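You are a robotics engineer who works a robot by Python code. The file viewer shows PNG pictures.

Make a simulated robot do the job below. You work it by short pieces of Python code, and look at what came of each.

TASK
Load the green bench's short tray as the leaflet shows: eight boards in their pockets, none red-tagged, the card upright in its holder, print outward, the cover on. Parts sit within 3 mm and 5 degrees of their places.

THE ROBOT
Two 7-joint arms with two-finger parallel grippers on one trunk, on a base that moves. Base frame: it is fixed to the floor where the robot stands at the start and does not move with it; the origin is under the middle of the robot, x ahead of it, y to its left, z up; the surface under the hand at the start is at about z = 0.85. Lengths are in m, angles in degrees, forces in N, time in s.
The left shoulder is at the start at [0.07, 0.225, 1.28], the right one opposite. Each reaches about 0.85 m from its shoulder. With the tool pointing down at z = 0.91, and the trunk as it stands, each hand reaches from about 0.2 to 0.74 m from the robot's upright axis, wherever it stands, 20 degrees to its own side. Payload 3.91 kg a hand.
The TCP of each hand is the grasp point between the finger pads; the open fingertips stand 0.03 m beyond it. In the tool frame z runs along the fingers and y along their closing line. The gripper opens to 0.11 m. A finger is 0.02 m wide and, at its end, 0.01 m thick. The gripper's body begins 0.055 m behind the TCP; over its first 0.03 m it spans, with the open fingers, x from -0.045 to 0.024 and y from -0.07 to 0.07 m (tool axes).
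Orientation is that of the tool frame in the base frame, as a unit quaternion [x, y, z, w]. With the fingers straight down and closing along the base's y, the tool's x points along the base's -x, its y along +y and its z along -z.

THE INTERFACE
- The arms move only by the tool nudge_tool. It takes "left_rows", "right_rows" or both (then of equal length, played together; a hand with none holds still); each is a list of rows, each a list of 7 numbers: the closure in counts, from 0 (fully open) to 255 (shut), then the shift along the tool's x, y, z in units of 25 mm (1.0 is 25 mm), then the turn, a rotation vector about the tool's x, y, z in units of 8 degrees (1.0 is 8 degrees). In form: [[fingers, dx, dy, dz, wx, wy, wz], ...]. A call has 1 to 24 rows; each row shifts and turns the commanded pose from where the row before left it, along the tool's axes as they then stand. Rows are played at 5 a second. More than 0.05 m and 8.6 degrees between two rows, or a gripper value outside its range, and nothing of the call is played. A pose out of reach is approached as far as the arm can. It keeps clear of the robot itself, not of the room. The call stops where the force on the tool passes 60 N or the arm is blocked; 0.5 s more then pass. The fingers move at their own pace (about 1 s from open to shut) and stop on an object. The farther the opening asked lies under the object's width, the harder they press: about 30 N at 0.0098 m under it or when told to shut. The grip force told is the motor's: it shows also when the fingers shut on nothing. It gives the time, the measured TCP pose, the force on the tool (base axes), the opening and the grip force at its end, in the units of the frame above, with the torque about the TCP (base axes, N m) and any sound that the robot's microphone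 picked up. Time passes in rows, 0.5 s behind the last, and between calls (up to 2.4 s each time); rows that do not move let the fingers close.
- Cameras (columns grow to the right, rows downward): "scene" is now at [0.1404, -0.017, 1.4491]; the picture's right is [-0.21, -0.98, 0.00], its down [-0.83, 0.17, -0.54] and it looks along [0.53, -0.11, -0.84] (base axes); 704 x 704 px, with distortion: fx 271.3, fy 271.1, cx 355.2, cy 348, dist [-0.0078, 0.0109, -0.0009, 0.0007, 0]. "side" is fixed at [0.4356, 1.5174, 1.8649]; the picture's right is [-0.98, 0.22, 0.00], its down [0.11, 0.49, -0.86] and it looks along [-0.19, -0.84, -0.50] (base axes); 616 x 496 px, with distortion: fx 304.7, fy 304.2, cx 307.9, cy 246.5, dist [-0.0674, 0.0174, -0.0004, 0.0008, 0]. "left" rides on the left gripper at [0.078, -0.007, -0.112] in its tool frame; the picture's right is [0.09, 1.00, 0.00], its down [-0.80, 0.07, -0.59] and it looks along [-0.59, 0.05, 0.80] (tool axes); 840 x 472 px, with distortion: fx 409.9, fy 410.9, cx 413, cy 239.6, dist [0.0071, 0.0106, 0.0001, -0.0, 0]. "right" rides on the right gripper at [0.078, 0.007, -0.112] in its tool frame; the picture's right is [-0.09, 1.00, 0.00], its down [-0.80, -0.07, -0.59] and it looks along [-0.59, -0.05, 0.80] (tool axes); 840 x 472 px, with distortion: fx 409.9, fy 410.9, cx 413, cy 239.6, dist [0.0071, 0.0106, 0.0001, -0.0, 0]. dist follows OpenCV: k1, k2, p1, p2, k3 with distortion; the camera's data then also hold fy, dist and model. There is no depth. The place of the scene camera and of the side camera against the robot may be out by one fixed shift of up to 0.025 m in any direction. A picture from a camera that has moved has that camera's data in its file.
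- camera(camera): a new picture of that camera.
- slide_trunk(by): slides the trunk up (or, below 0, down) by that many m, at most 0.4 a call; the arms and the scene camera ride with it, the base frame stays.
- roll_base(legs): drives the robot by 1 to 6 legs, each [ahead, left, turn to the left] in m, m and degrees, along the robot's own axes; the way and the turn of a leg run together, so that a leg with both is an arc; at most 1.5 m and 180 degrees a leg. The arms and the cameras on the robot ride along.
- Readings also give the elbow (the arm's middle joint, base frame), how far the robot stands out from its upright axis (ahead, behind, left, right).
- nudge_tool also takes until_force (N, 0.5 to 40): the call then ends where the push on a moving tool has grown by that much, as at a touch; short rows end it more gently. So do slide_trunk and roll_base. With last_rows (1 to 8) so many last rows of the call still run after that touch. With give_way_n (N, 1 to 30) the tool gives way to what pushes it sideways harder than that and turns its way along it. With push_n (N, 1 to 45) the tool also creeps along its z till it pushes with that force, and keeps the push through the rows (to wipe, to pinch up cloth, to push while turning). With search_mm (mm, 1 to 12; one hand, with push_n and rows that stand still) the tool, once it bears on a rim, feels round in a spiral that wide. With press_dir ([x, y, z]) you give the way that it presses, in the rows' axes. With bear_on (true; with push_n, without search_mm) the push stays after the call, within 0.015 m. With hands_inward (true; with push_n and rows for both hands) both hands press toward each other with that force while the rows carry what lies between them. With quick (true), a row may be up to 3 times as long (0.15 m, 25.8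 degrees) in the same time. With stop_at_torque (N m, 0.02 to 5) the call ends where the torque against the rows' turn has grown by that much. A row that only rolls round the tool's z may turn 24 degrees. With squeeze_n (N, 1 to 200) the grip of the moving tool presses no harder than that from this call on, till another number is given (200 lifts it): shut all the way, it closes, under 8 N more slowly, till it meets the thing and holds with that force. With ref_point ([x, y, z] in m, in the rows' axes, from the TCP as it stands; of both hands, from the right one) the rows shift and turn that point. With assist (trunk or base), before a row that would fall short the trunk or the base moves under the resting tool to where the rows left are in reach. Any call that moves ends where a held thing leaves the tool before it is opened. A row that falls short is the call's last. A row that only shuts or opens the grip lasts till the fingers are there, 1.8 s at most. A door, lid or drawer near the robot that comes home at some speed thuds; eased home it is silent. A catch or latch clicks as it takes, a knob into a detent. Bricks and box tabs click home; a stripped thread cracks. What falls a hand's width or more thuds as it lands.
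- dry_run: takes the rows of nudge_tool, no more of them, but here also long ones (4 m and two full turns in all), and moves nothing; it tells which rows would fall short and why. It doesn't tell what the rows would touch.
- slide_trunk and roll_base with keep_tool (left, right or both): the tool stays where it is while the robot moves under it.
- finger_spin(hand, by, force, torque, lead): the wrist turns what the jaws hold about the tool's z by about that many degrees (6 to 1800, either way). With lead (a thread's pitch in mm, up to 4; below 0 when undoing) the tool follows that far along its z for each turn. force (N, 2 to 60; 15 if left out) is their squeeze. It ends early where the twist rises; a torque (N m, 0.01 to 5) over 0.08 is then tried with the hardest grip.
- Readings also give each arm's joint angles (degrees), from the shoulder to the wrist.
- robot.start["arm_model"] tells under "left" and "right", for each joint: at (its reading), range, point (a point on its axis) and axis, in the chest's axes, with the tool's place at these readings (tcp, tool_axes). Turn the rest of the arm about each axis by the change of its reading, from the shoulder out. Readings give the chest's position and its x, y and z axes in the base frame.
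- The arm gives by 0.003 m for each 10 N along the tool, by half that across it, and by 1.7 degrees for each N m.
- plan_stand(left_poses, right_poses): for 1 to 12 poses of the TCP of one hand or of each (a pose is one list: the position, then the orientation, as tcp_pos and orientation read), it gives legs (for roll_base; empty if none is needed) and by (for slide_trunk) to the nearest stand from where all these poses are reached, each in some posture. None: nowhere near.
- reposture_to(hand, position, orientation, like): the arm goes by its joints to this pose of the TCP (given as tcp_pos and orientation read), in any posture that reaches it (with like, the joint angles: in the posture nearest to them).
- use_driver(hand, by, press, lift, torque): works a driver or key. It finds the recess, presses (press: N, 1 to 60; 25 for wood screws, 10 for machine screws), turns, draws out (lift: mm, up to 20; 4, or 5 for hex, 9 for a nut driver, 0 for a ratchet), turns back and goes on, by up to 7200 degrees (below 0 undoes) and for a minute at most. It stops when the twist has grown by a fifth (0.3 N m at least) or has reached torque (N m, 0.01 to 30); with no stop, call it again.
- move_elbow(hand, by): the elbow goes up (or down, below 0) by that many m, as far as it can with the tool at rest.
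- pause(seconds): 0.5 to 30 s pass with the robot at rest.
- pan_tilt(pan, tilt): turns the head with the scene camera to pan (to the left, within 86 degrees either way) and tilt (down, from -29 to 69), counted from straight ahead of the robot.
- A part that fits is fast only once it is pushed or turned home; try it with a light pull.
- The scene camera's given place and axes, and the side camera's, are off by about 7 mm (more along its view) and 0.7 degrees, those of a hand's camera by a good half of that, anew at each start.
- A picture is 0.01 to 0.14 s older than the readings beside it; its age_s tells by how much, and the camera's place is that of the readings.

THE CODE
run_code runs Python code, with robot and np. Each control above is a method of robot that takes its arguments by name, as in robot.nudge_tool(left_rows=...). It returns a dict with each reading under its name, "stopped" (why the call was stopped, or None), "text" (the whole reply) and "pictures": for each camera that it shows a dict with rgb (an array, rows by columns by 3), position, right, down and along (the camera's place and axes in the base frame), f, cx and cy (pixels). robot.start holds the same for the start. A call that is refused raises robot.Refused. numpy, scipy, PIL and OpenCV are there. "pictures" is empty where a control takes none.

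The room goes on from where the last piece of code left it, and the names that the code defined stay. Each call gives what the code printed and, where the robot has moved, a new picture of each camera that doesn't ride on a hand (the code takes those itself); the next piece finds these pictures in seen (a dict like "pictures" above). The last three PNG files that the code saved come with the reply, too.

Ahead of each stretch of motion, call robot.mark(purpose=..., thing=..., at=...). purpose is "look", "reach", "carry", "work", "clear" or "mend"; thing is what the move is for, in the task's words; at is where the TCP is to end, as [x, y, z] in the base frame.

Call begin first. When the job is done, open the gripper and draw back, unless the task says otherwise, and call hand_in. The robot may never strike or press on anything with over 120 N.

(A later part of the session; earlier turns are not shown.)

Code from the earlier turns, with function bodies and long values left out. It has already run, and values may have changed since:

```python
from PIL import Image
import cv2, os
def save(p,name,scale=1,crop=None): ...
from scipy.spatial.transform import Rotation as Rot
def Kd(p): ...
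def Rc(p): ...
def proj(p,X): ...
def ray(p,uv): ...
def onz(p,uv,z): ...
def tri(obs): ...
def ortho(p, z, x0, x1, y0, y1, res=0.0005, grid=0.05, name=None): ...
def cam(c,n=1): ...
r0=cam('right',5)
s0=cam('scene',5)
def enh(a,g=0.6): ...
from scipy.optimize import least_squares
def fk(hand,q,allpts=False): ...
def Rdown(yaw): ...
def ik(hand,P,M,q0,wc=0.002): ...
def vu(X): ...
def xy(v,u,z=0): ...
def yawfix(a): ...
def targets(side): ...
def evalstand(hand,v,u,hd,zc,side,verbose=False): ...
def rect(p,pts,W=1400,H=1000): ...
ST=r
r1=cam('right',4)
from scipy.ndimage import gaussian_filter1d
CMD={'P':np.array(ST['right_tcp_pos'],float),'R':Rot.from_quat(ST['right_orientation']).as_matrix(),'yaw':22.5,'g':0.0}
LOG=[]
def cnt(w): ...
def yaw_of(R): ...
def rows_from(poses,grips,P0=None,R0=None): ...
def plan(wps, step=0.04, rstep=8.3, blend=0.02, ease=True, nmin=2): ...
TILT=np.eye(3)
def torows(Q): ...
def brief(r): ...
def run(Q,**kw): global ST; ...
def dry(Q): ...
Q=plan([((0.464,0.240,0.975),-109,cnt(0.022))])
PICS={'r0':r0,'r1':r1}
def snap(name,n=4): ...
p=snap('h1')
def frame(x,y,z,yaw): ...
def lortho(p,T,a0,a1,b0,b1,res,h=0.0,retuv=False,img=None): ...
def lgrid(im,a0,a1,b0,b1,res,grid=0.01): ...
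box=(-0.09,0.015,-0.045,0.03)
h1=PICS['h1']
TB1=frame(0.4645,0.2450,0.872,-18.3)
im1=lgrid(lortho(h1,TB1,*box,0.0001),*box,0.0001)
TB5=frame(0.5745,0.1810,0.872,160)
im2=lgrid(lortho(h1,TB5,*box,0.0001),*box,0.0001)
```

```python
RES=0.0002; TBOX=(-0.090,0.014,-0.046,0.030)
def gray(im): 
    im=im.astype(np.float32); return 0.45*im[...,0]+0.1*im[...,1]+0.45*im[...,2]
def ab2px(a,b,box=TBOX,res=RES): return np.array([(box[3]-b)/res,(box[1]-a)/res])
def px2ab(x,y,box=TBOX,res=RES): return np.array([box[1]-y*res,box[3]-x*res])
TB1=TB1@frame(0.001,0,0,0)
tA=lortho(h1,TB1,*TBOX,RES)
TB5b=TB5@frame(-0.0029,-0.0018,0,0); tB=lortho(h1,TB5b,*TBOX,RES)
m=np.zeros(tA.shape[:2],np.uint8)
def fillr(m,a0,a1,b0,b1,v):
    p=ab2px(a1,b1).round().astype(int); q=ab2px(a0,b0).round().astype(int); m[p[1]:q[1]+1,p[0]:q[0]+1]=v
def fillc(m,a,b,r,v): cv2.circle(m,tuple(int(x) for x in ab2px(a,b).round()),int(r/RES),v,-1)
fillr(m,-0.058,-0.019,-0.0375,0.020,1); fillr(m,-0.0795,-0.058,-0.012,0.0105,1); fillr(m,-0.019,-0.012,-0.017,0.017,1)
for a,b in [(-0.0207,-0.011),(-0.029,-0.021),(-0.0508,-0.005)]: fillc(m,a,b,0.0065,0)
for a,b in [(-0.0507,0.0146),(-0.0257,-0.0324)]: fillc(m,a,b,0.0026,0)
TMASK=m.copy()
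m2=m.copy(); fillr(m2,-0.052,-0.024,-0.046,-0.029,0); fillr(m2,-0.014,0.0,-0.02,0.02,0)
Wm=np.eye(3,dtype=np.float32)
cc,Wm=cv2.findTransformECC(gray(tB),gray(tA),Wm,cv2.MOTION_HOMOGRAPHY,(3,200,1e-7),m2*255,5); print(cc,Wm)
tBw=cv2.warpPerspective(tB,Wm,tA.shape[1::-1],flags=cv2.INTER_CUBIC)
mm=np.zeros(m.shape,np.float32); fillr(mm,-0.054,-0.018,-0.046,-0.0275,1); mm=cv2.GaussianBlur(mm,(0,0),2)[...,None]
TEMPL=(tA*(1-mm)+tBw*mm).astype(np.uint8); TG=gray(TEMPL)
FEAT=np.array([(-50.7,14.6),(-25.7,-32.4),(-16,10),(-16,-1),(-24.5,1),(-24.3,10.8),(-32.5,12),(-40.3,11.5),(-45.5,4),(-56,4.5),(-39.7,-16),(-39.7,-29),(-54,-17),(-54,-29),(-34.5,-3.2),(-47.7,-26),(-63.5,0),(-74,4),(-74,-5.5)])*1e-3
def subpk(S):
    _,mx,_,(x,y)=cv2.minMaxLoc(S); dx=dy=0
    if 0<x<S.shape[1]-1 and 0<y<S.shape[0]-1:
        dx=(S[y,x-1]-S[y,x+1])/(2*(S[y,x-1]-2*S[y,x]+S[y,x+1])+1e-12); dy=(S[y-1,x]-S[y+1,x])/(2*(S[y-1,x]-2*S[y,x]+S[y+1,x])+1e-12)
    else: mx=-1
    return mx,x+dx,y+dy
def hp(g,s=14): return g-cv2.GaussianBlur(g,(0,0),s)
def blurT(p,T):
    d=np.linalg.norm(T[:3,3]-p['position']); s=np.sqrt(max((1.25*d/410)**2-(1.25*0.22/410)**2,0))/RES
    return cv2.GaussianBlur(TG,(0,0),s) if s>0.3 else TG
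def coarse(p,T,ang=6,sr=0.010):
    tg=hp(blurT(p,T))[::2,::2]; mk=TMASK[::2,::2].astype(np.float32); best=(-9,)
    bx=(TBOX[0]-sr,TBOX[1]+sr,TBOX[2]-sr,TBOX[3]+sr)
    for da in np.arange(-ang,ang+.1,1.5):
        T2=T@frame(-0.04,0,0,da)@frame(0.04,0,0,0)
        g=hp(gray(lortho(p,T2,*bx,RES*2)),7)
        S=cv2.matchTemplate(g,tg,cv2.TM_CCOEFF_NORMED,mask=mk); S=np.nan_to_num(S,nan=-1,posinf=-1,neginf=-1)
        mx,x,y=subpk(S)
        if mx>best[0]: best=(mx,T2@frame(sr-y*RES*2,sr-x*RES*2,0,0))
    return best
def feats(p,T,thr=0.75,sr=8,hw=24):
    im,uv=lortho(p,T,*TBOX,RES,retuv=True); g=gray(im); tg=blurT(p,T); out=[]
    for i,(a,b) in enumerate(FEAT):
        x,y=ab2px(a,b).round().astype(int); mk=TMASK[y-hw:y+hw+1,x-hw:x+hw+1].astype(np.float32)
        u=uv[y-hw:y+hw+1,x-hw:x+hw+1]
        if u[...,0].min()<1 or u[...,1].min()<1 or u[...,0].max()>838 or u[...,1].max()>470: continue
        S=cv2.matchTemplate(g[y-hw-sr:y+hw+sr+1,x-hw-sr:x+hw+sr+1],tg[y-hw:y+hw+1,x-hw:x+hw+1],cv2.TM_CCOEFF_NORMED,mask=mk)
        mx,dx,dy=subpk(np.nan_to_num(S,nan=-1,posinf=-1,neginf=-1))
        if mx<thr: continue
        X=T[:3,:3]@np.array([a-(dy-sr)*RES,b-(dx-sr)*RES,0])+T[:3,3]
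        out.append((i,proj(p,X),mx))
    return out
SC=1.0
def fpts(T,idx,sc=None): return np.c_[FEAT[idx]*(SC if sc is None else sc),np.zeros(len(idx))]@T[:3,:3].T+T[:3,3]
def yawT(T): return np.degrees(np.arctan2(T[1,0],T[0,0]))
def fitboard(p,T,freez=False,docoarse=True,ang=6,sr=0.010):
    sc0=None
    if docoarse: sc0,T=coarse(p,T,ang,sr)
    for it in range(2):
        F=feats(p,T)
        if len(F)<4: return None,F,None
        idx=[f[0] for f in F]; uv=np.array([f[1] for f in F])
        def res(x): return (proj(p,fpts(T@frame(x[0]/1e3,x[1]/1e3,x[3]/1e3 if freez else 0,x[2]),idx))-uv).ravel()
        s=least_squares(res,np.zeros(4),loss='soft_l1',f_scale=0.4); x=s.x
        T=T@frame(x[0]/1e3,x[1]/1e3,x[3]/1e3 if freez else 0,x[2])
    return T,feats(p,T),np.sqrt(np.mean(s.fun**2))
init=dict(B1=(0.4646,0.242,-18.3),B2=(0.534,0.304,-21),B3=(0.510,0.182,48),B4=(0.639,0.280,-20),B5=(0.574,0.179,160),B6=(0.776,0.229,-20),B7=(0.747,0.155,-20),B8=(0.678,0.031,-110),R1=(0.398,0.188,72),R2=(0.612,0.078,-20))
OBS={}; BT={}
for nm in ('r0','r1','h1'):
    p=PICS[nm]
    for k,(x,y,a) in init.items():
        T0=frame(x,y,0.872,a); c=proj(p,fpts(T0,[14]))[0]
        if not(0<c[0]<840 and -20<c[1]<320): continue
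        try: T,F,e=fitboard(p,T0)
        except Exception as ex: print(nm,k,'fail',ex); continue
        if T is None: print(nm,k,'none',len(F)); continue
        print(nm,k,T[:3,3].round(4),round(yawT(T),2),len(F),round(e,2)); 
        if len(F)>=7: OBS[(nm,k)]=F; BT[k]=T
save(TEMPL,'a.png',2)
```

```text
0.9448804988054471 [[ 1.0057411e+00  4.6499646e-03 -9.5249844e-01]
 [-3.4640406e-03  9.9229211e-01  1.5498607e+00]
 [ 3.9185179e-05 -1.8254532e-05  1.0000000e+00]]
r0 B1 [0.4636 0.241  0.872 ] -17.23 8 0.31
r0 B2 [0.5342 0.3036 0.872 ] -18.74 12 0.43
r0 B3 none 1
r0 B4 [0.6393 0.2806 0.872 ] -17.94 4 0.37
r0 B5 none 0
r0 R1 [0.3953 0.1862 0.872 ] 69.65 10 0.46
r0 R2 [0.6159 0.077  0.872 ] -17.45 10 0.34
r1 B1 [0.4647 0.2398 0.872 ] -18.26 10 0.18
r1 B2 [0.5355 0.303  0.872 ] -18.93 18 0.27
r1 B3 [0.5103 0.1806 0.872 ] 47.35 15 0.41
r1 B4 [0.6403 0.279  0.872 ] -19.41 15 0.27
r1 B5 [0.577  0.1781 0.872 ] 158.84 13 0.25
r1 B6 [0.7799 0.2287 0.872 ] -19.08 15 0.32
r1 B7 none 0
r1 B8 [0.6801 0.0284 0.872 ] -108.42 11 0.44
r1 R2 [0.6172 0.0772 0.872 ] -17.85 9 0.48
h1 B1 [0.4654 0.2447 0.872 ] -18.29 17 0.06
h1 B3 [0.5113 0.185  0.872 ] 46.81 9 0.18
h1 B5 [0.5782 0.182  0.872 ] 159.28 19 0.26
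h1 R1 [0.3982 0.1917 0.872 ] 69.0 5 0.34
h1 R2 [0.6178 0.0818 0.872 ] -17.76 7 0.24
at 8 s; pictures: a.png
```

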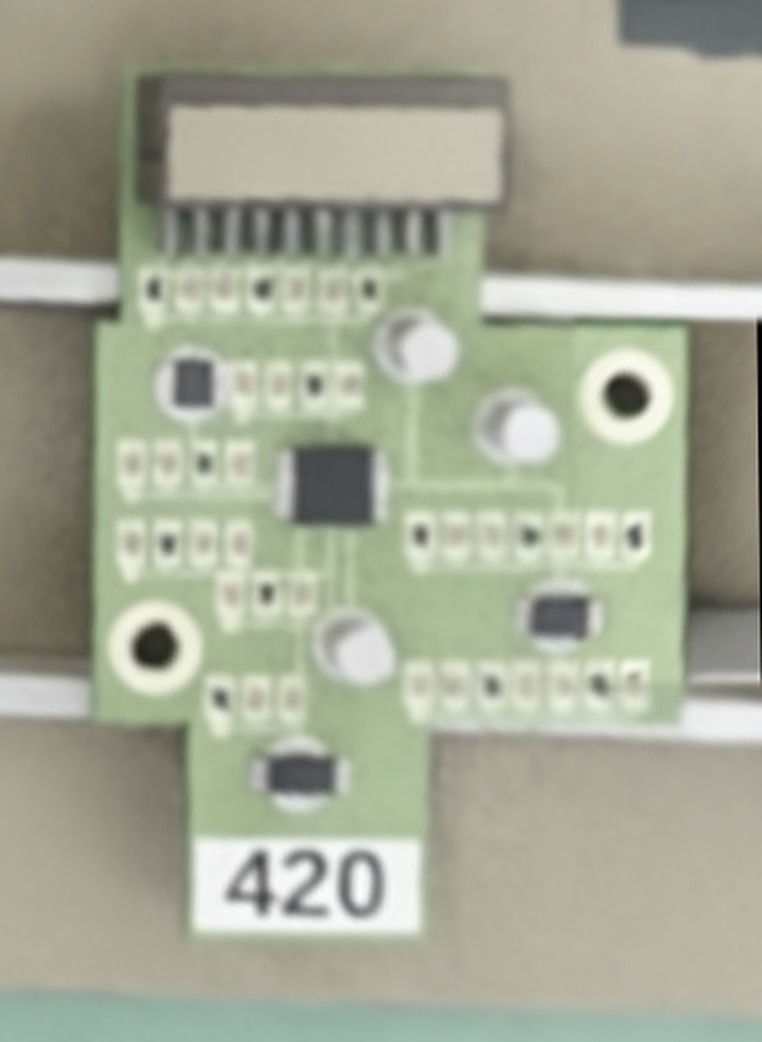

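```python
# nominal camera in tool frame
CN=np.array([0.078,0.007,-0.112])
def nomR():
    Rs=[]
    for nm,q in (('r0',[0,1,0,0]),('r1',[-0.195,0.981,-0.001,-0.001]),('h1',PICS['h1']['quat'])):
        Rs.append(Rc(PICS[nm])@Rot.from_quat(q).as_matrix())
    return Rs
for M in nomR(): print(M.round(4))
RN=Rot.from_matrix(np.array(nomR())).mean().as_matrix()  # tool -> camera axes
def toolpose(p):
    Rt=Rc(p).T@RN; return p['position']-Rt@CN,Rt
for nm in PICS: P,Rt=toolpose(PICS[nm]); print(nm,P.round(4),Rot.from_matrix(Rt).as_quat().round(4))
HE=np.zeros(6)
def corr(p,he=None,dv=None):
    he=HE if he is None else he
    P,Rt=toolpose(p)
    if dv is not None: P=P+dv[:3]/1e3; Rt=Rot.from_rotvec(np.radians(dv[3:])).as_matrix()@Rt
    q=dict(p); q['position']=P+Rt@(CN+he[:3]/1e3)
    M=RN@Rot.from_rotvec(np.radians(he[3:])).as_matrix().T@Rt.T
    q['right'],q['down'],q['along']=M; q['P']=P; q['Rt']=Rt
    return q
def toolcam(he=None):
    he=HE if he is None else he
    q={k:h1[k] for k in ('f','fy','cx','cy','dist')}; q['position']=CN+he[:3]/1e3
    q['right'],q['down'],q['along']=RN@Rot.from_rotvec(np.radians(he[3:])).as_matrix().T
    return q
TIPS=[(-0.0108,1,(370.8,167.3)),(0.0108,1,(434.8,162.1)),(0.055,1,(557.8,151.8)),(-0.055,1,(250.2,176.3)),(0.055,-1,(551.8,198.5)),(-0.055,-1,(269.0,218.5))]
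def BA(usetips=True,sv=(0.5,0.08)):
    views=sorted({o[0] for o in OBS}); bs=sorted({o[1] for o in OBS})
    x0=np.r_[HE,872.,0,0,0,8.,np.zeros(6*len(views)),np.concatenate([[BT[b][0,3]*1e3,BT[b][1,3]*1e3,yawT(BT[b])] for b in bs])]
    def res(x):
        he=x[:6]; z=x[6]; sc=1+x[7:9]/100; sh=x[9]/100; out=[]; dv=x[11:11+6*len(views)].reshape(-1,6); bp=x[11+6*len(views):].reshape(-1,3)
        cams={v:corr(PICS[v],he,dv[i]) for i,v in enumerate(views)}
        for (v,b),F in OBS.items():
            j=bs.index(b); T=frame(bp[j,0]/1e3,bp[j,1]/1e3,z/1e3,bp[j,2]); idx=[f[0] for f in F]
            ab=FEAT[idx]*sc; ab=ab+np.c_[ab[:,1]*sh,np.zeros(len(ab))]
            X=np.c_[ab,np.zeros(len(idx))]@T[:3,:3].T+T[:3,3]
            out.append(((proj(cams[v],X)-np.array([f[1] for f in F]))/0.35).ravel())
        out.append((dv/np.r_[[sv[0]]*3,[sv[1]]*3]).ravel()); out.append(he/np.array([3,3,3,.4,.4,.4])); out.append([(x[10]-8)/3])
        if usetips:
            tc=toolcam(he)
            for y,sg,uv in TIPS: out.append((proj(tc,np.array([sg*x[10]/1e3,y,0.03]))-uv)/(1.0 if sg>0 else 2.0))
        return np.concatenate(out)
    s=least_squares(res,x0,loss='soft_l1',f_scale=1.5); x=s.x
    C=np.linalg.inv(s.jac.T@s.jac); sd=np.sqrt(np.diag(C))
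    print('he',x[:6].round(2),'+-',sd[:6].round(2)); print('z,scale,shear,hw',x[6:11].round(2),sd[6:11].round(2),'rms',np.sqrt(np.mean(s.fun**2)).round(2))
    dv=x[11:11+6*len(views)].reshape(-1,6); print({v:dv[i].round(2).tolist() for i,v in enumerate(views)})
    bp=x[11+6*len(views):].reshape(-1,3); print({b:bp[i].round(1).tolist() for i,b in enumerate(bs)})
    tc=toolcam(x[:6]); print('tips',[(proj(tc,np.array([sg*x[10]/1e3,y,0.03]))-uv).round(1).tolist() for y,sg,uv in TIPS])
    return x,views,bs
xa=BA(False); xb=BA(True)
save(r1,'a.png',8,(180,150,340,280))
```

```text
[[-8.700e-02  9.962e-01 -4.000e-04]
 [-8.016e-01 -7.020e-02 -5.937e-01]
 [-5.915e-01 -5.140e-02  8.047e-01]]
[[-0.0869  0.9962 -0.0017]
 [-0.8008 -0.0709 -0.5947]
 [-0.5925 -0.0503  0.804 ]]
[[-0.0888  0.9961 -0.0018]
 [-0.8006 -0.0724 -0.5948]
 [-0.5926 -0.0514  0.8039]]
r0 [ 0.3022 -0.0558  1.1497] [-3.e-04  1.e+00 -4.e-04 -4.e-04]
r1 [0.4246 0.3049 1.1998] [-1.953e-01  9.807e-01 -8.000e-04 -9.000e-04]
h1 [0.4627 0.2387 0.9733] [8.135e-01 5.816e-01 9.000e-04 3.000e-04]
he [-1.54  2.55  0.    0.12 -0.12  0.07] +- [0.63 0.56 3.   0.07 0.08 0.14]
z,scale,shear,hw [ 8.713e+02  3.300e-01  3.600e-01 -5.000e-02  8.000e+00] [3.1  0.24 0.27 0.23 3.  ] rms 0.91
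{'h1': [-0.03, -0.04, -0.28, -0.02, 0.01, 0.06], 'r0': [0.09, 0.15, -0.12, 0.01, 0.01, -0.05], 'r1': [-0.06, -0.11, 0.43, -0.01, 0.0, -0.02]}
{'B1': [466.6, 241.9, -18.2], 'B2': [537.7, 305.2, -18.9], 'B3': [512.5, 182.1, 47.0], 'B4': [643.0, 280.9, -19.5], 'B5': [579.4, 179.3, 159.3], 'B6': [783.5, 230.1, -19.1], 'B8': [683.1, 28.9, -108.4], 'R1': [398.5, 188.2, 69.5], 'R2': [619.5, 78.4, -17.8]}
tips [[5.1, -2.8], [-2.2, -2.3], [-6.1, -1.8], [11.9, -2.6], [-4.7, -10.6], [5.2, -9.7]]
he [-2.7   2.85  7.62  0.13 -0.07  0.06] +- [0.49 0.35 0.71 0.07 0.08 0.12]
z,scale,shear,hw [ 8.6432e+02  1.1000e-01  1.2000e-01 -5.0000e-02  9.7700e+00] [0.91 0.24 0.26 0.23 0.36] rms 0.94
{'h1': [0.12, 0.52, -0.06, -0.04, 0.0, 0.06], 'r0': [0.05, 0.12, -0.11, 0.01, 0.01, -0.03], 'r1': [-0.17, -0.79, 0.18, -0.05, 0.02, -0.03]}
{'B1': [466.8, 241.6, -18.2], 'B2': [537.7, 304.8, -18.9], 'B3': [512.6, 181.9, 47.0], 'B4': [642.7, 280.5, -19.5], 'B5': [579.4, 179.1, 159.3], 'B6': [782.8, 229.9, -19.1], 'B8': [682.8, 29.1, -108.4], 'R1': [398.8, 188.0, 69.5], 'R2': [619.3, 78.4, -17.8]}
tips [[1.6, -0.3], [-2.6, 0.0], [-0.2, 0.1], [2.5, 0.3], [-0.4, 1.2], [-0.4, 2.4]]
at 8 s; pictures: a.png
```

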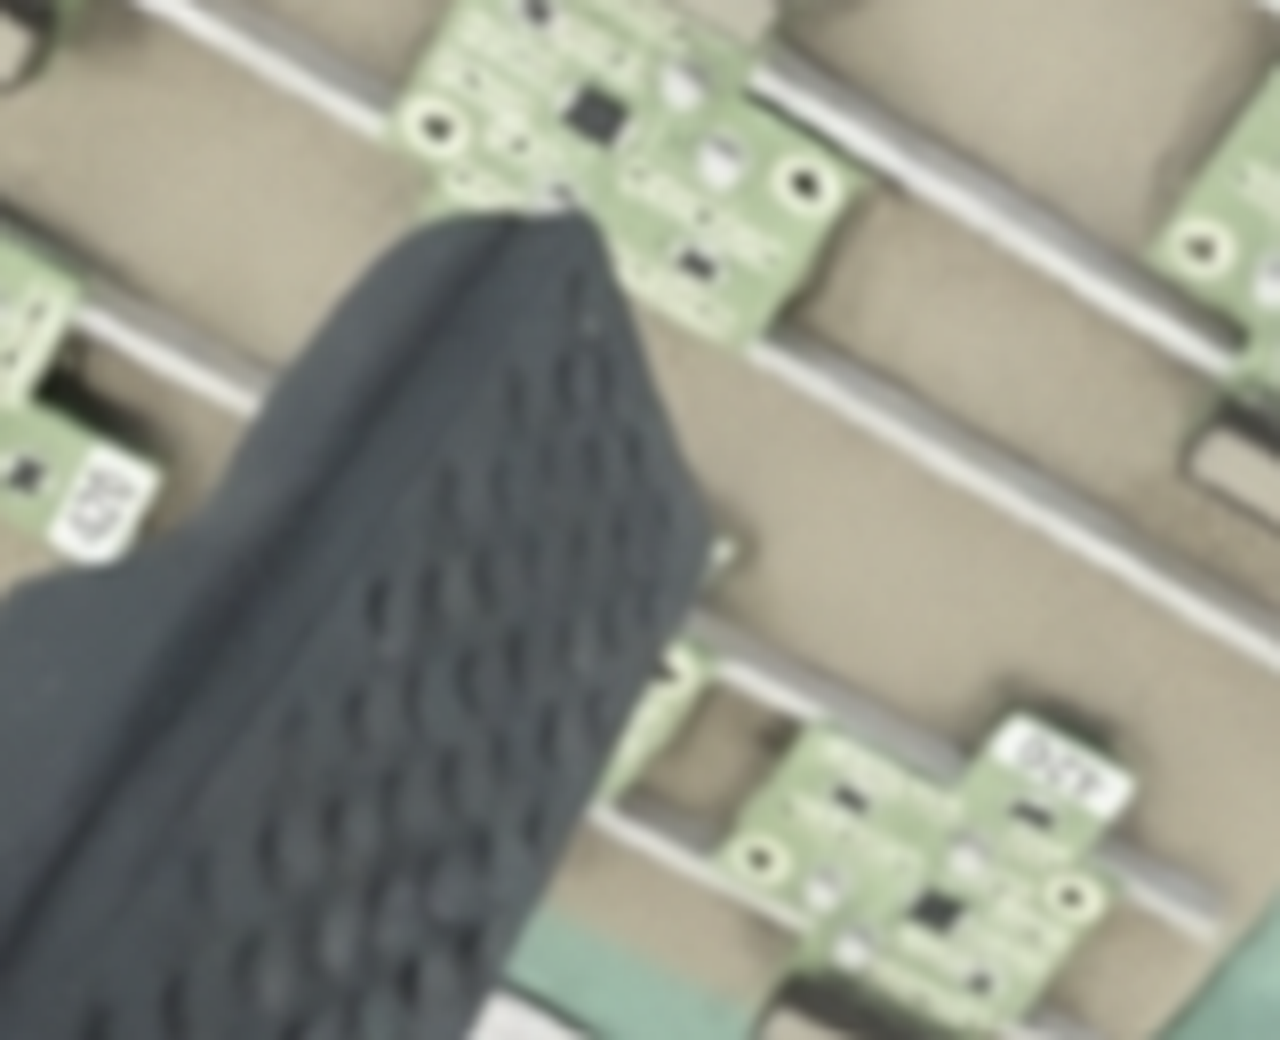

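```python
TIPS=[(-0.0108-0.0007,1,(370.8,167.3)),(0.0108+0.0007,1,(434.8,162.1)),(0.055+0.0007,1,(557.8,151.8)),(-0.055-0.0007,1,(251.9,176.0)),(0.055,-1,(551.8,198.5)),(-0.055,-1,(268.4,216.5))]
xb,views,bs=BA(True); HE=xb[:6].copy(); ZB=xb[6]/1e3
c0=corr(r0)
# table plane by rack corner / shadows, and pocket map
TT=frame(0,0,0.875,-21)
bx=(0.27,0.52,-0.20,0.03)
im=lortho(c0,TT,*bx,0.0002,img=np.clip((r0['rgb'].astype(float)-30)*1.8,0,255).astype(np.uint8))
save(lgrid(im,*bx,0.0002,0.02),'a.png')
# calibrate the start scene picture on known boards
pts=[];uvs=[]
bp=xb[11+6*len(views):].reshape(-1,3)
for i,b in enumerate(bs): BT[b]=frame(bp[i,0]/1e3,bp[i,1]/1e3,ZB,bp[i,2])
for b,uv in dict(B1=(838,1052),B2=(735,962),B3=(1012,934),B4=(795,815),B5=(984,781),B6=(886,650),B8=(1137,674)).items():
    pts.append(fpts(BT[b],[14])[0]); uvs.append((uv[0]/4-0.375,130+uv[1]/4-0.375))
def adj(p,x):
    q=dict(p); q['position']=p['position']+x[:3]/1e3; q['right'],q['down'],q['along']=Rc(p)@Rot.from_rotvec(np.radians(x[3:])).as_matrix().T; return q
s=least_squares(lambda x:np.r_[((proj(adj(s0,x),np.array(pts))-uvs)/0.3).ravel(),x[:3]/15,x[3:]/0.6],np.zeros(6)); print(s.x.round(2),s.fun.round(1)); s0c=adj(s0,s.x)
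im=lortho(s0c,TT,0.22,0.85,-0.42,0.05,0.0005,img=enh(s0['rgb'],0.7)); save(lgrid(im,0.22,0.85,-0.42,0.05,0.0005,0.02),'b.png')
print(tri([(c0,(60+1182/5-.4,1205/5-.4)),(s0c,(340+290/4,240+398/4))]))
print(tri([(c0,(60+1305/5-.4,1034/5-.4)),(s0c,(340+290/4,240+398/4))]))
for a,b in [((872,228),(327,690)),((985,420),(292,636)),((542,284),(428,661)),((398,72),(468,716)),((842,815),(340,510)),((447,706),(467,531)),((563,856),(429,485))]:
    print(tri([(c0,(60+a[0]/5-.4,a[1]/5-.4)),(s0c,(340+b[0]/4-.375,240+b[1]/4-.375))]))
```

```text
he [-2.19  2.84  6.05  0.13 -0.09  0.03] +- [0.46 0.31 0.59 0.07 0.08 0.12]
z,scale,shear,hw [ 8.656e+02  2.100e-01  2.300e-01 -5.000e-02  9.450e+00] [0.85 0.23 0.26 0.23 0.34] rms 0.92
{'h1': [-0.02, 0.38, -0.14, -0.03, 0.0, 0.06], 'r0': [0.13, 0.08, -0.09, 0.01, 0.0, -0.05], 'r1': [-0.11, -0.5, 0.24, -0.04, 0.01, -0.03]}
{'B1': [466.7, 241.8, -18.2], 'B2': [537.7, 305.1, -18.9], 'B3': [512.6, 182.1, 47.0], 'B4': [642.8, 280.8, -19.5], 'B5': [579.5, 179.3, 159.3], 'B6': [783.1, 230.2, -19.1], 'B8': [683.1, 29.1, -108.4], 'R1': [398.7, 188.2, 69.6], 'R2': [619.5, 78.6, -17.8]}
tips [[0.3, -0.3], [-0.7, -0.1], [0.3, 0.1], [1.0, 0.5], [-1.6, -0.7], [1.4, 2.3]]
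[-17.29   5.76  -8.46  -0.96  -0.18  -0.38] [ 1.  -0.5  0.4  0.6 -2.   0.1 -0.6  0.3 -0.3  0.8  0.5 -0.5  1.1 -0.8
 -1.2  0.4 -0.6 -1.6 -0.3 -0.6]
(array([ 0.26707942, -0.08876552,  1.20371178]), [array([-118.8,   26.2]), array([-18. ,   5.6])])
(array([-0.03738652,  0.09588825,  1.69848443]), [array([1.23318422e+16, 4.47536537e+15]), array([-3.98016080e+14,  6.18783346e+13])])
(array([ 0.28819623, -0.20406759,  0.87570607]), [array([ 1. , -0.9]), array([ 0.4, -0.4])])
(array([ 0.31936943, -0.19313645,  0.88163869]), [array([ 0.5, -0.5]), array([ 0.2, -0.2])])
(array([ 0.2921092 , -0.26355119,  0.87652853]), [array([ 0.6, -0.9]), array([ 0.2, -0.4])])
(array([ 0.25992983, -0.27495463,  0.87162711]), [array([ 0.8, -1.1]), array([ 0.3, -0.4])])
(array([ 0.39479751, -0.250899  ,  0.87139628]), [array([ 0.2, -1.3]), array([ 0. , -0.6])])
(array([ 0.36694297, -0.32203244,  0.86821895]), [array([ 0.2, -1.2]), array([ 0. , -0.5])])
(array([ 0.39516319, -0.30521566,  0.88082724]), [array([ 0. , -0.9]), array([-0. , -0.4])])
at 8 s; pictures: a.png, b.png
```

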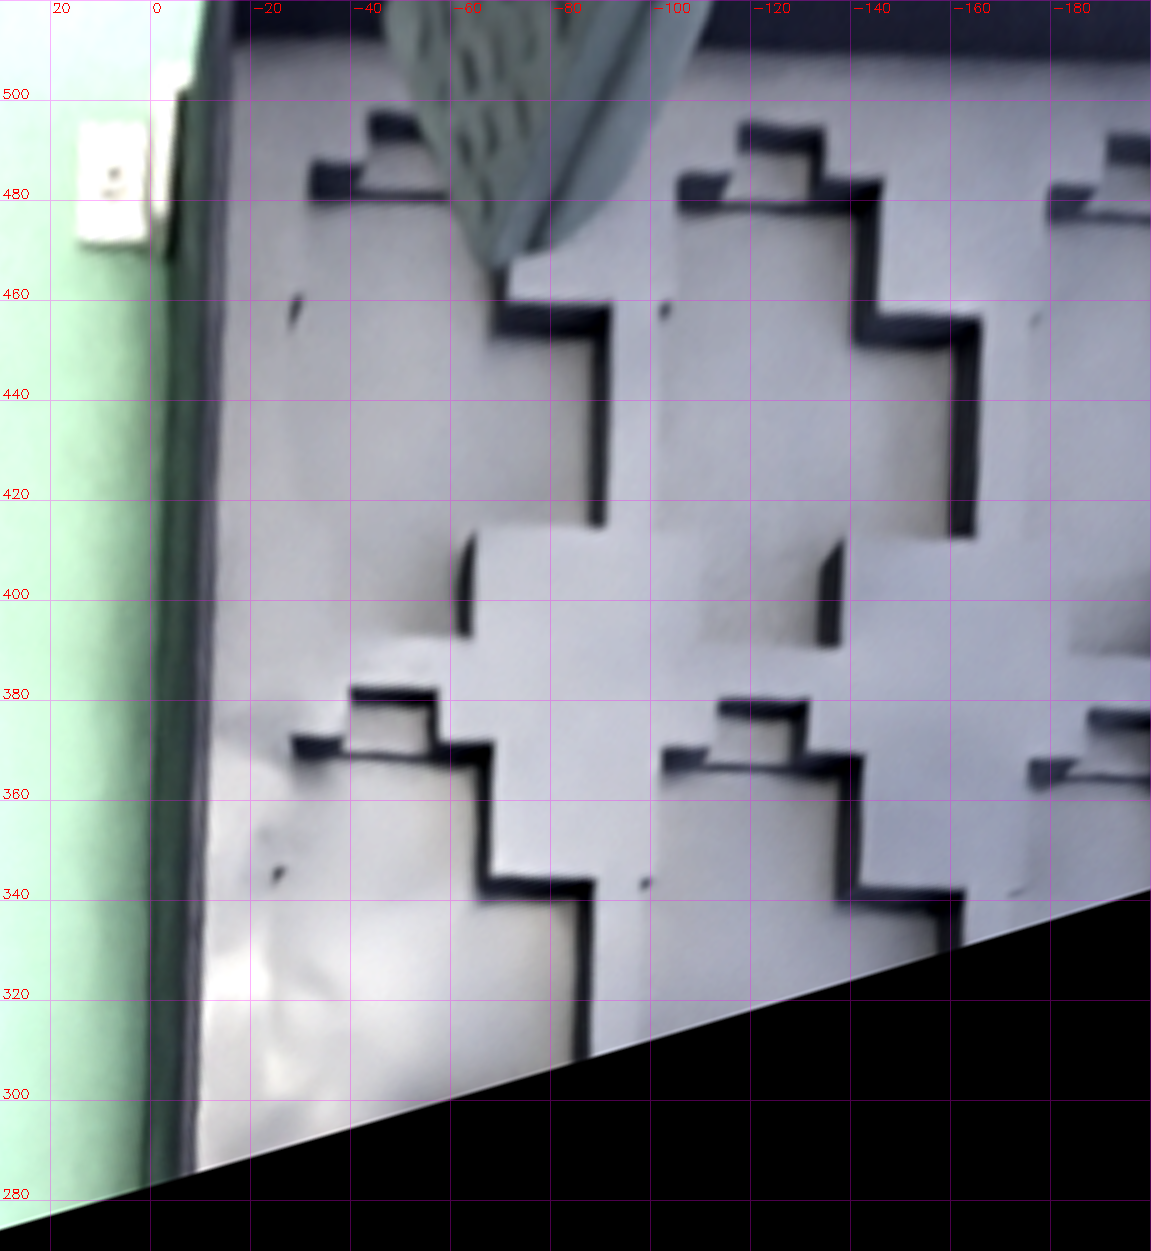

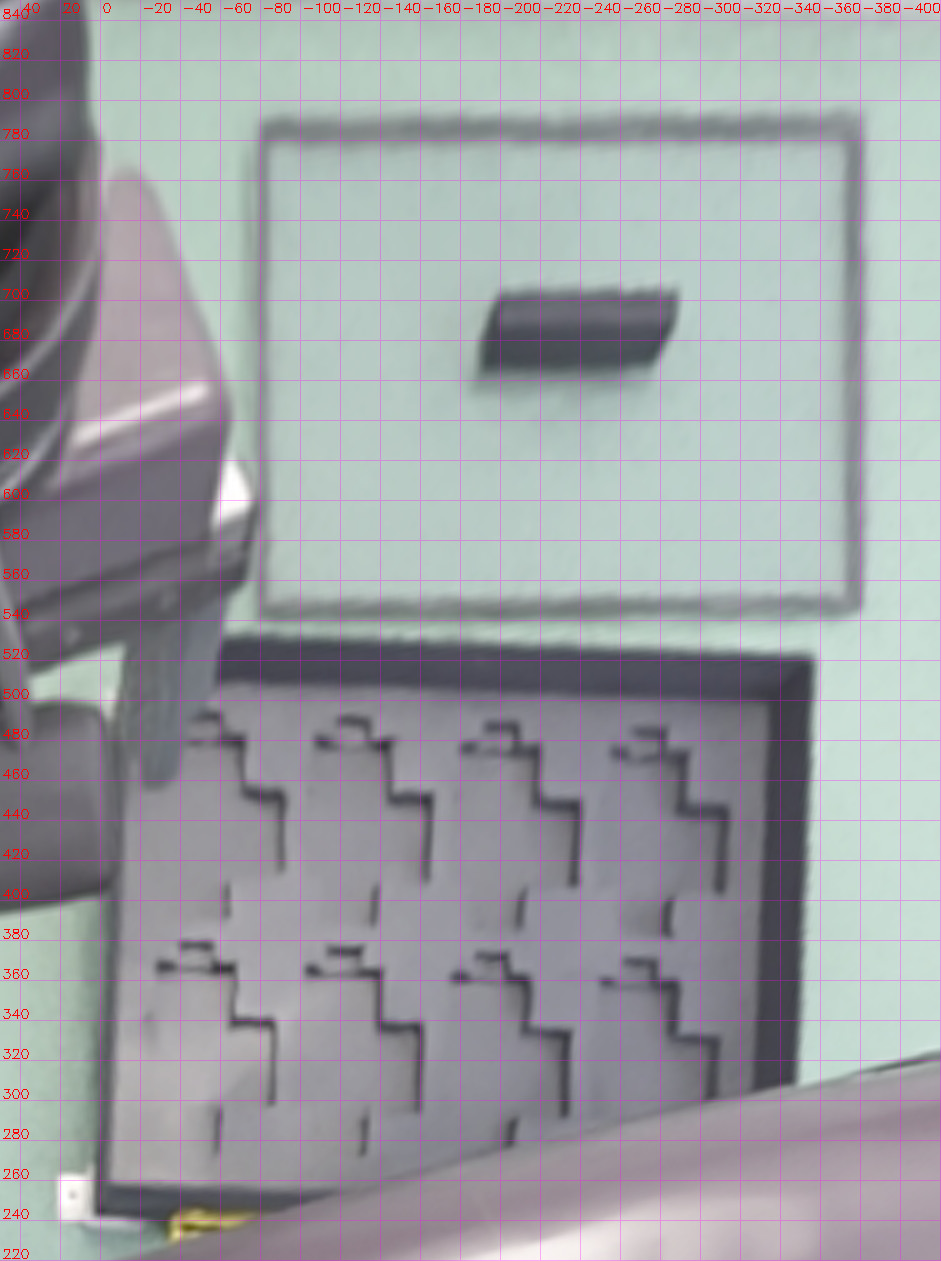

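```python
def actual(p): 
    P,Rt=toolpose(p); return P,Rt
def cmd_for(p,Pt,yawt):
    # commanded pose that should bring the true TCP to Pt/yawt, from the offset seen in picture p
    P,Rt=actual(p); dy=yawfix(yaw_of(p['cmdR'])-yaw_of(Rt))
    return np.array(Pt)+(p['cmdP']-P), yawt+dy
BOFF=0.003; HT=0.003
def grip_target(T,side):
    P=(T@np.array([0,BOFF,0,1]))[:3]; P[2]=ZB+HT+0.03
    y=yawT(T)+side*90; return P,CMD['yaw']+yawfix(y-CMD['yaw'])
Pt,yt=grip_target(BT['B1'],-1); Pc,yc=cmd_for(h1,Pt,yt); print(Pt,yt,Pc,yc)
Q=plan([(Pc+[0,0,0.014],yc,cnt(0.019))],step=0.025); print(Q.round(4))
r=run(Q); p=snap('h2'); print(actual(p)[0].round(4),round(yaw_of(actual(p)[1]),2),Rot.from_matrix(actual(p)[1]).as_quat().round(4))
c=corr(p); T,F,e=fitboard(c,BT['B1'],docoarse=True,ang=1.5,sr=0.004); print(T[:3,3].round(4),yawT(T),len(F),e)
T2,F2,e2=fitboard(c,T,freez=True,docoarse=False); print(T2[:3,3].round(4),yawT(T2),len(F2),e2)
save(p,'a.png',2)
```

```text
[0.46766958 0.24464958 0.89860211] -108.18535926709708 [0.46901168 0.24593314 0.90029975] -108.3111275187031
[[   0.4659    0.2423    0.9517 -108.735   206.6748]
 [   0.4679    0.2446    0.9283 -108.4701  209.3497]
 [   0.469     0.2459    0.9143 -108.3111  210.9545]]
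t 10.3 stop None tcp [0.4685, 0.2432, 0.9144] q [0.811, 0.585, -0.001, 0.001] F [0.1, -0.1, 0.2] w 0.0195 gf 0.0 J [91.6, 33.1, -125.4, 121.4, -59.1, -16.2, -55.8]
    ["right joints allow a turn about the tool's z of: [230.0, -120.0]"]
[0.4697 0.2419 0.9143] -108.3 [ 8.106e-01  5.856e-01 -1.300e-03  5.000e-04]
[0.4668 0.2394 0.8656] -18.302648774153326 14 0.27282962358911844
[0.4674 0.2398 0.8667] -18.294192038532703 14 0.12556762631279597
at 10 s; pictures: scene, side, a.png
```

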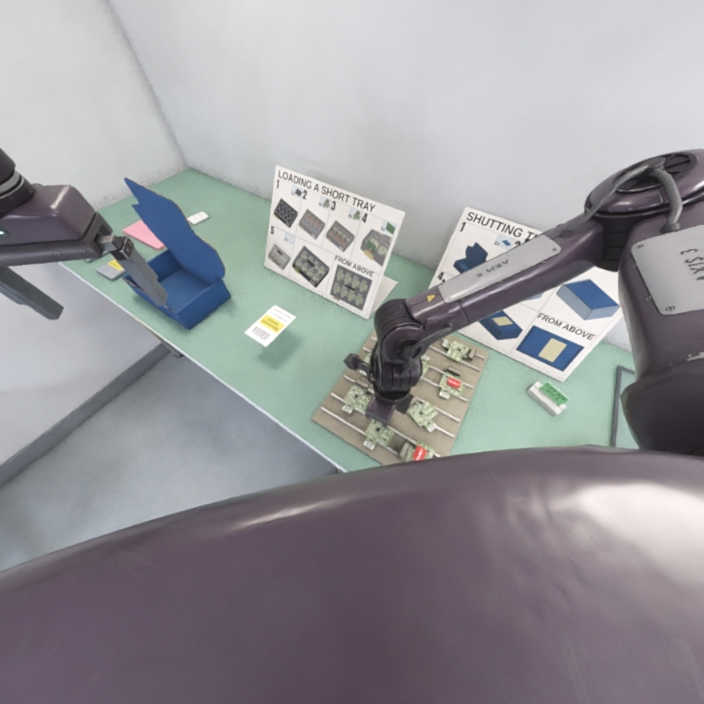

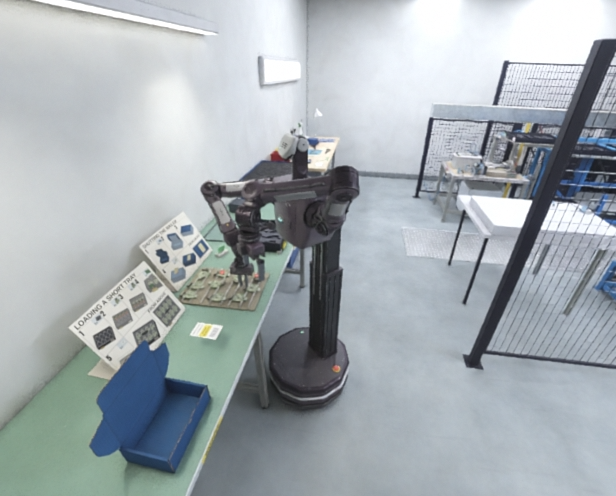

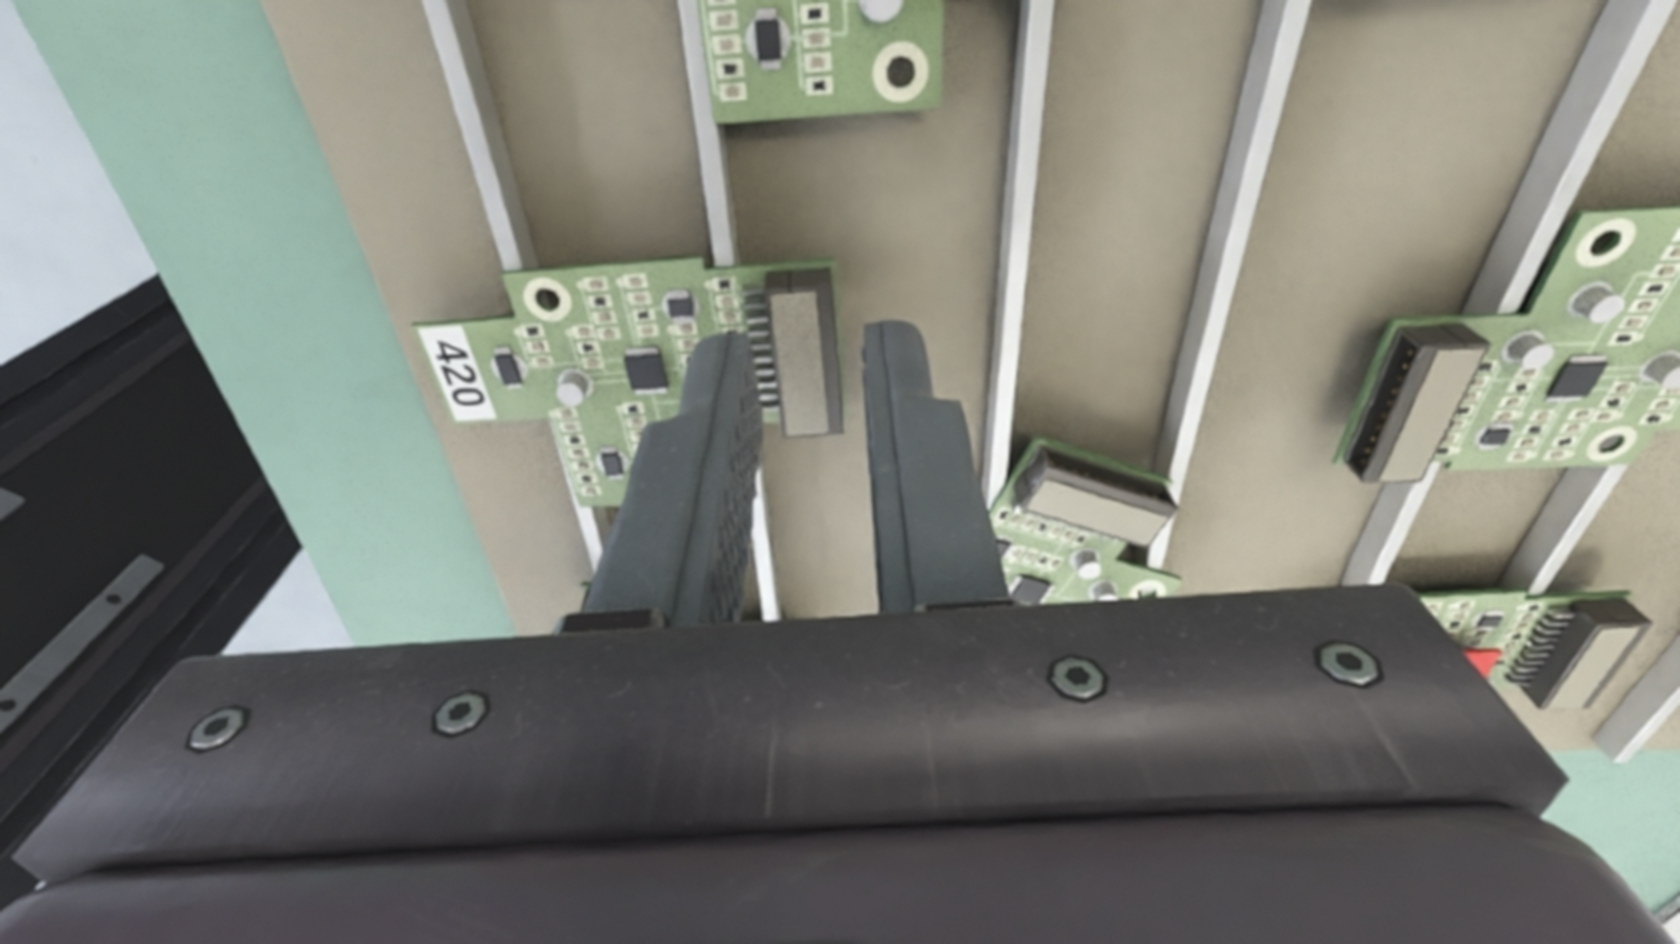

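```python
SC=1.002
OUT=np.array([(7.5,18.2),(7.5,-18.2),(-18.3,-18.2),(-18.3,-38.5),(-58.8,-38.5),(-58.8,-12.8),(-79.7,-12.8),(-79.7,11.2),(-58.8,11.2),(-58.8,20.7),(-18.3,20.7),(-18.3,18.2)])*1e-3
def W(T,ab,h=0): ab=np.asarray(ab); return np.c_[ab,np.full(len(ab),h)]@T[:3,:3].T+T[:3,3]
def overlay(p,polys,crop,s,name=None,img=None):
    im=np.array(Image.fromarray(p['rgb'] if img is None else img).crop(crop).resize(((crop[2]-crop[0])*s,(crop[3]-crop[1])*s),Image.LANCZOS))
    for X,col in polys:
        X=np.asarray(X); Xd=np.concatenate([np.linspace(X[i],X[(i+1)%len(X)],8) for i in range(len(X))])
        uv=(proj(p,Xd)-crop[:2]+0.5)*s-0.5
        cv2.polylines(im,[(uv*16).round().astype(np.int32)],True,col,1,cv2.LINE_AA,4)
    if name: save(im,name)
    return im
CON=np.array([(6.3,16.5),(6.3,-16.5),(-6.3,-16.5),(-6.3,16.5)])*1e-3
Ta,_,e=fitboard(c,T2,freez=True,docoarse=False); Tb,Fb,eb=fitboard(c,BT['B5'],freez=True,ang=1.5,sr=0.004); print(Ta[:3,3],Tb[:3,3],yawT(Tb),len(Fb),eb)
pl=lambda T:[(W(T,OUT),(255,0,0)),(W(T,CON),(0,0,255)),(W(T,CON,0.009),(255,255,0))]
i1=overlay(c,pl(Ta),(340,120,450,250),8); i2=overlay(c,pl(Tb),(655,130,765,260),8)
save(np.hstack([i1,i2]),'a.png')
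```

```text
[0.46731406 0.23962494 0.86645647] [0.57961979 0.17728976 0.86651024] 159.33826370182518 8 0.28300401339022063
at 10 s; pictures: a.png
```

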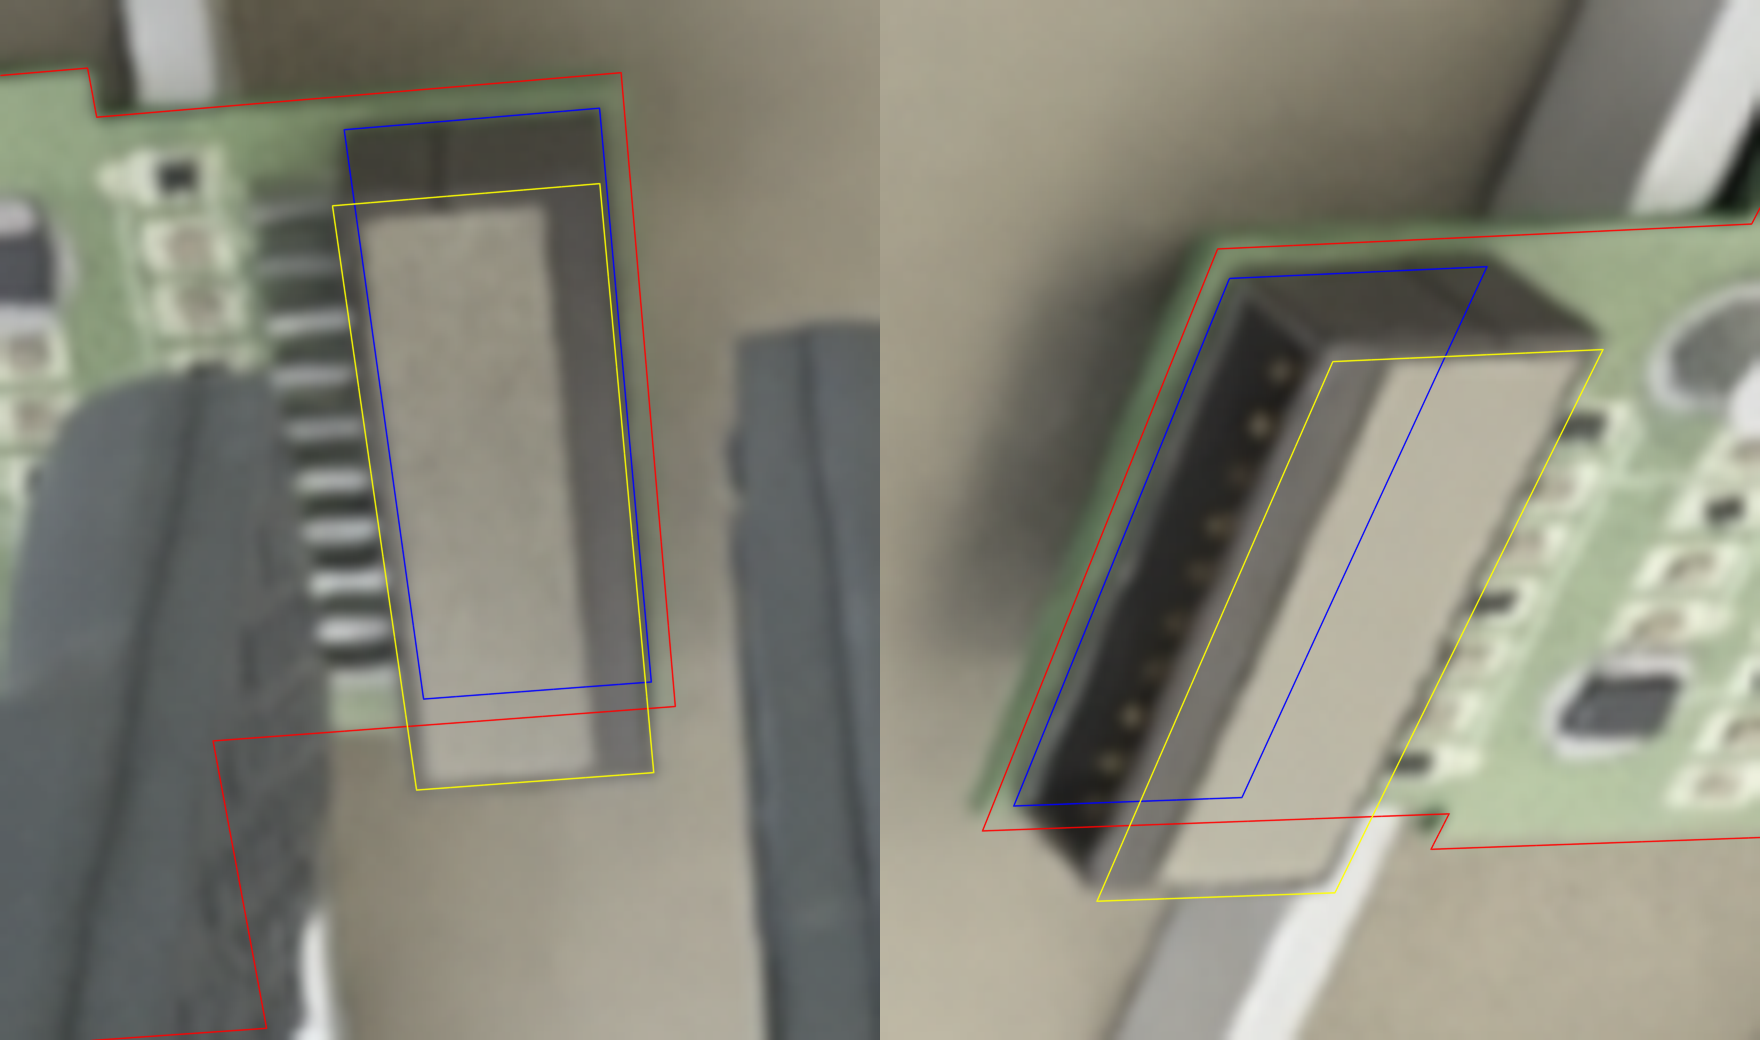

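```python
def rel_grip(c,T,side,ht=HT):
    P=(T@np.array([0,BOFF,0,1]))[:3]; P[2]=T[2,3]+ht+0.03
    dP=P-c['P']; dy=yawfix(yawT(T)+side*90-yaw_of(c['Rt']))
    return c['cmdP']+dP, CMD['yaw']+dy
Pc,yc=rel_grip(c,Ta,-1); print(Pc-CMD['P'],yc-CMD['yaw'])
Q=plan([(Pc+[0,0,0.008],yc,CMD['g']),(Pc,yc,CMD['g'])],step=0.006,blend=0.002)
r=run(Q,until_force=3)
def grip(g,n=1,**kw):
    Q=np.tile(np.r_[CMD['P'],CMD['yaw'],g],(n,1)); return run(Q,**kw)
if not r['stopped']:
    r=grip(255,squeeze_n=18)
p=snap('g1'); c=corr(p); T2,F2,e2=fitboard(c,Ta,freez=True,ang=1.5,sr=0.004); print(T2[:3,3].round(4),yawT(T2),len(F2),e2,(T2[:3,3]-c['P']).round(4))
save(p,'a.png',4,(180,90,560,320))
```

```text
[-0.00143684  0.00059962 -0.0148641 ] 0.009653932285857536
t 11.4 stop None tcp [0.4655, 0.2443, 0.8988] q [0.811, 0.585, -0.001, 0.002] F [-0.4, 0.3, -0.4] w 0.0195 gf 0.0 J [89.4, 31.9, -126.1, 119.4, -57.6, -17.6, -56.6]
    ["right joints allow a turn about the tool's z of: [240.0, -120.0]"]
t 12.4 stop None tcp [0.4652, 0.2442, 0.8993] q [0.811, 0.586, -0.002, -0.002] F [0.6, -0.1, 3.0] w 0.0121 gf 18.1 J [89.4, 32.2, -126.1, 119.5, -57.5, -17.5, -56.8]
    ["right joints allow a turn about the tool's z of: [240.0, -120.0]"]
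[0.4653 0.2423 0.8668] -17.95631496737711 15 0.1769581007757097 [-0.0013 -0.0036 -0.033 ]
at 12 s; pictures: scene, side, a.png
```

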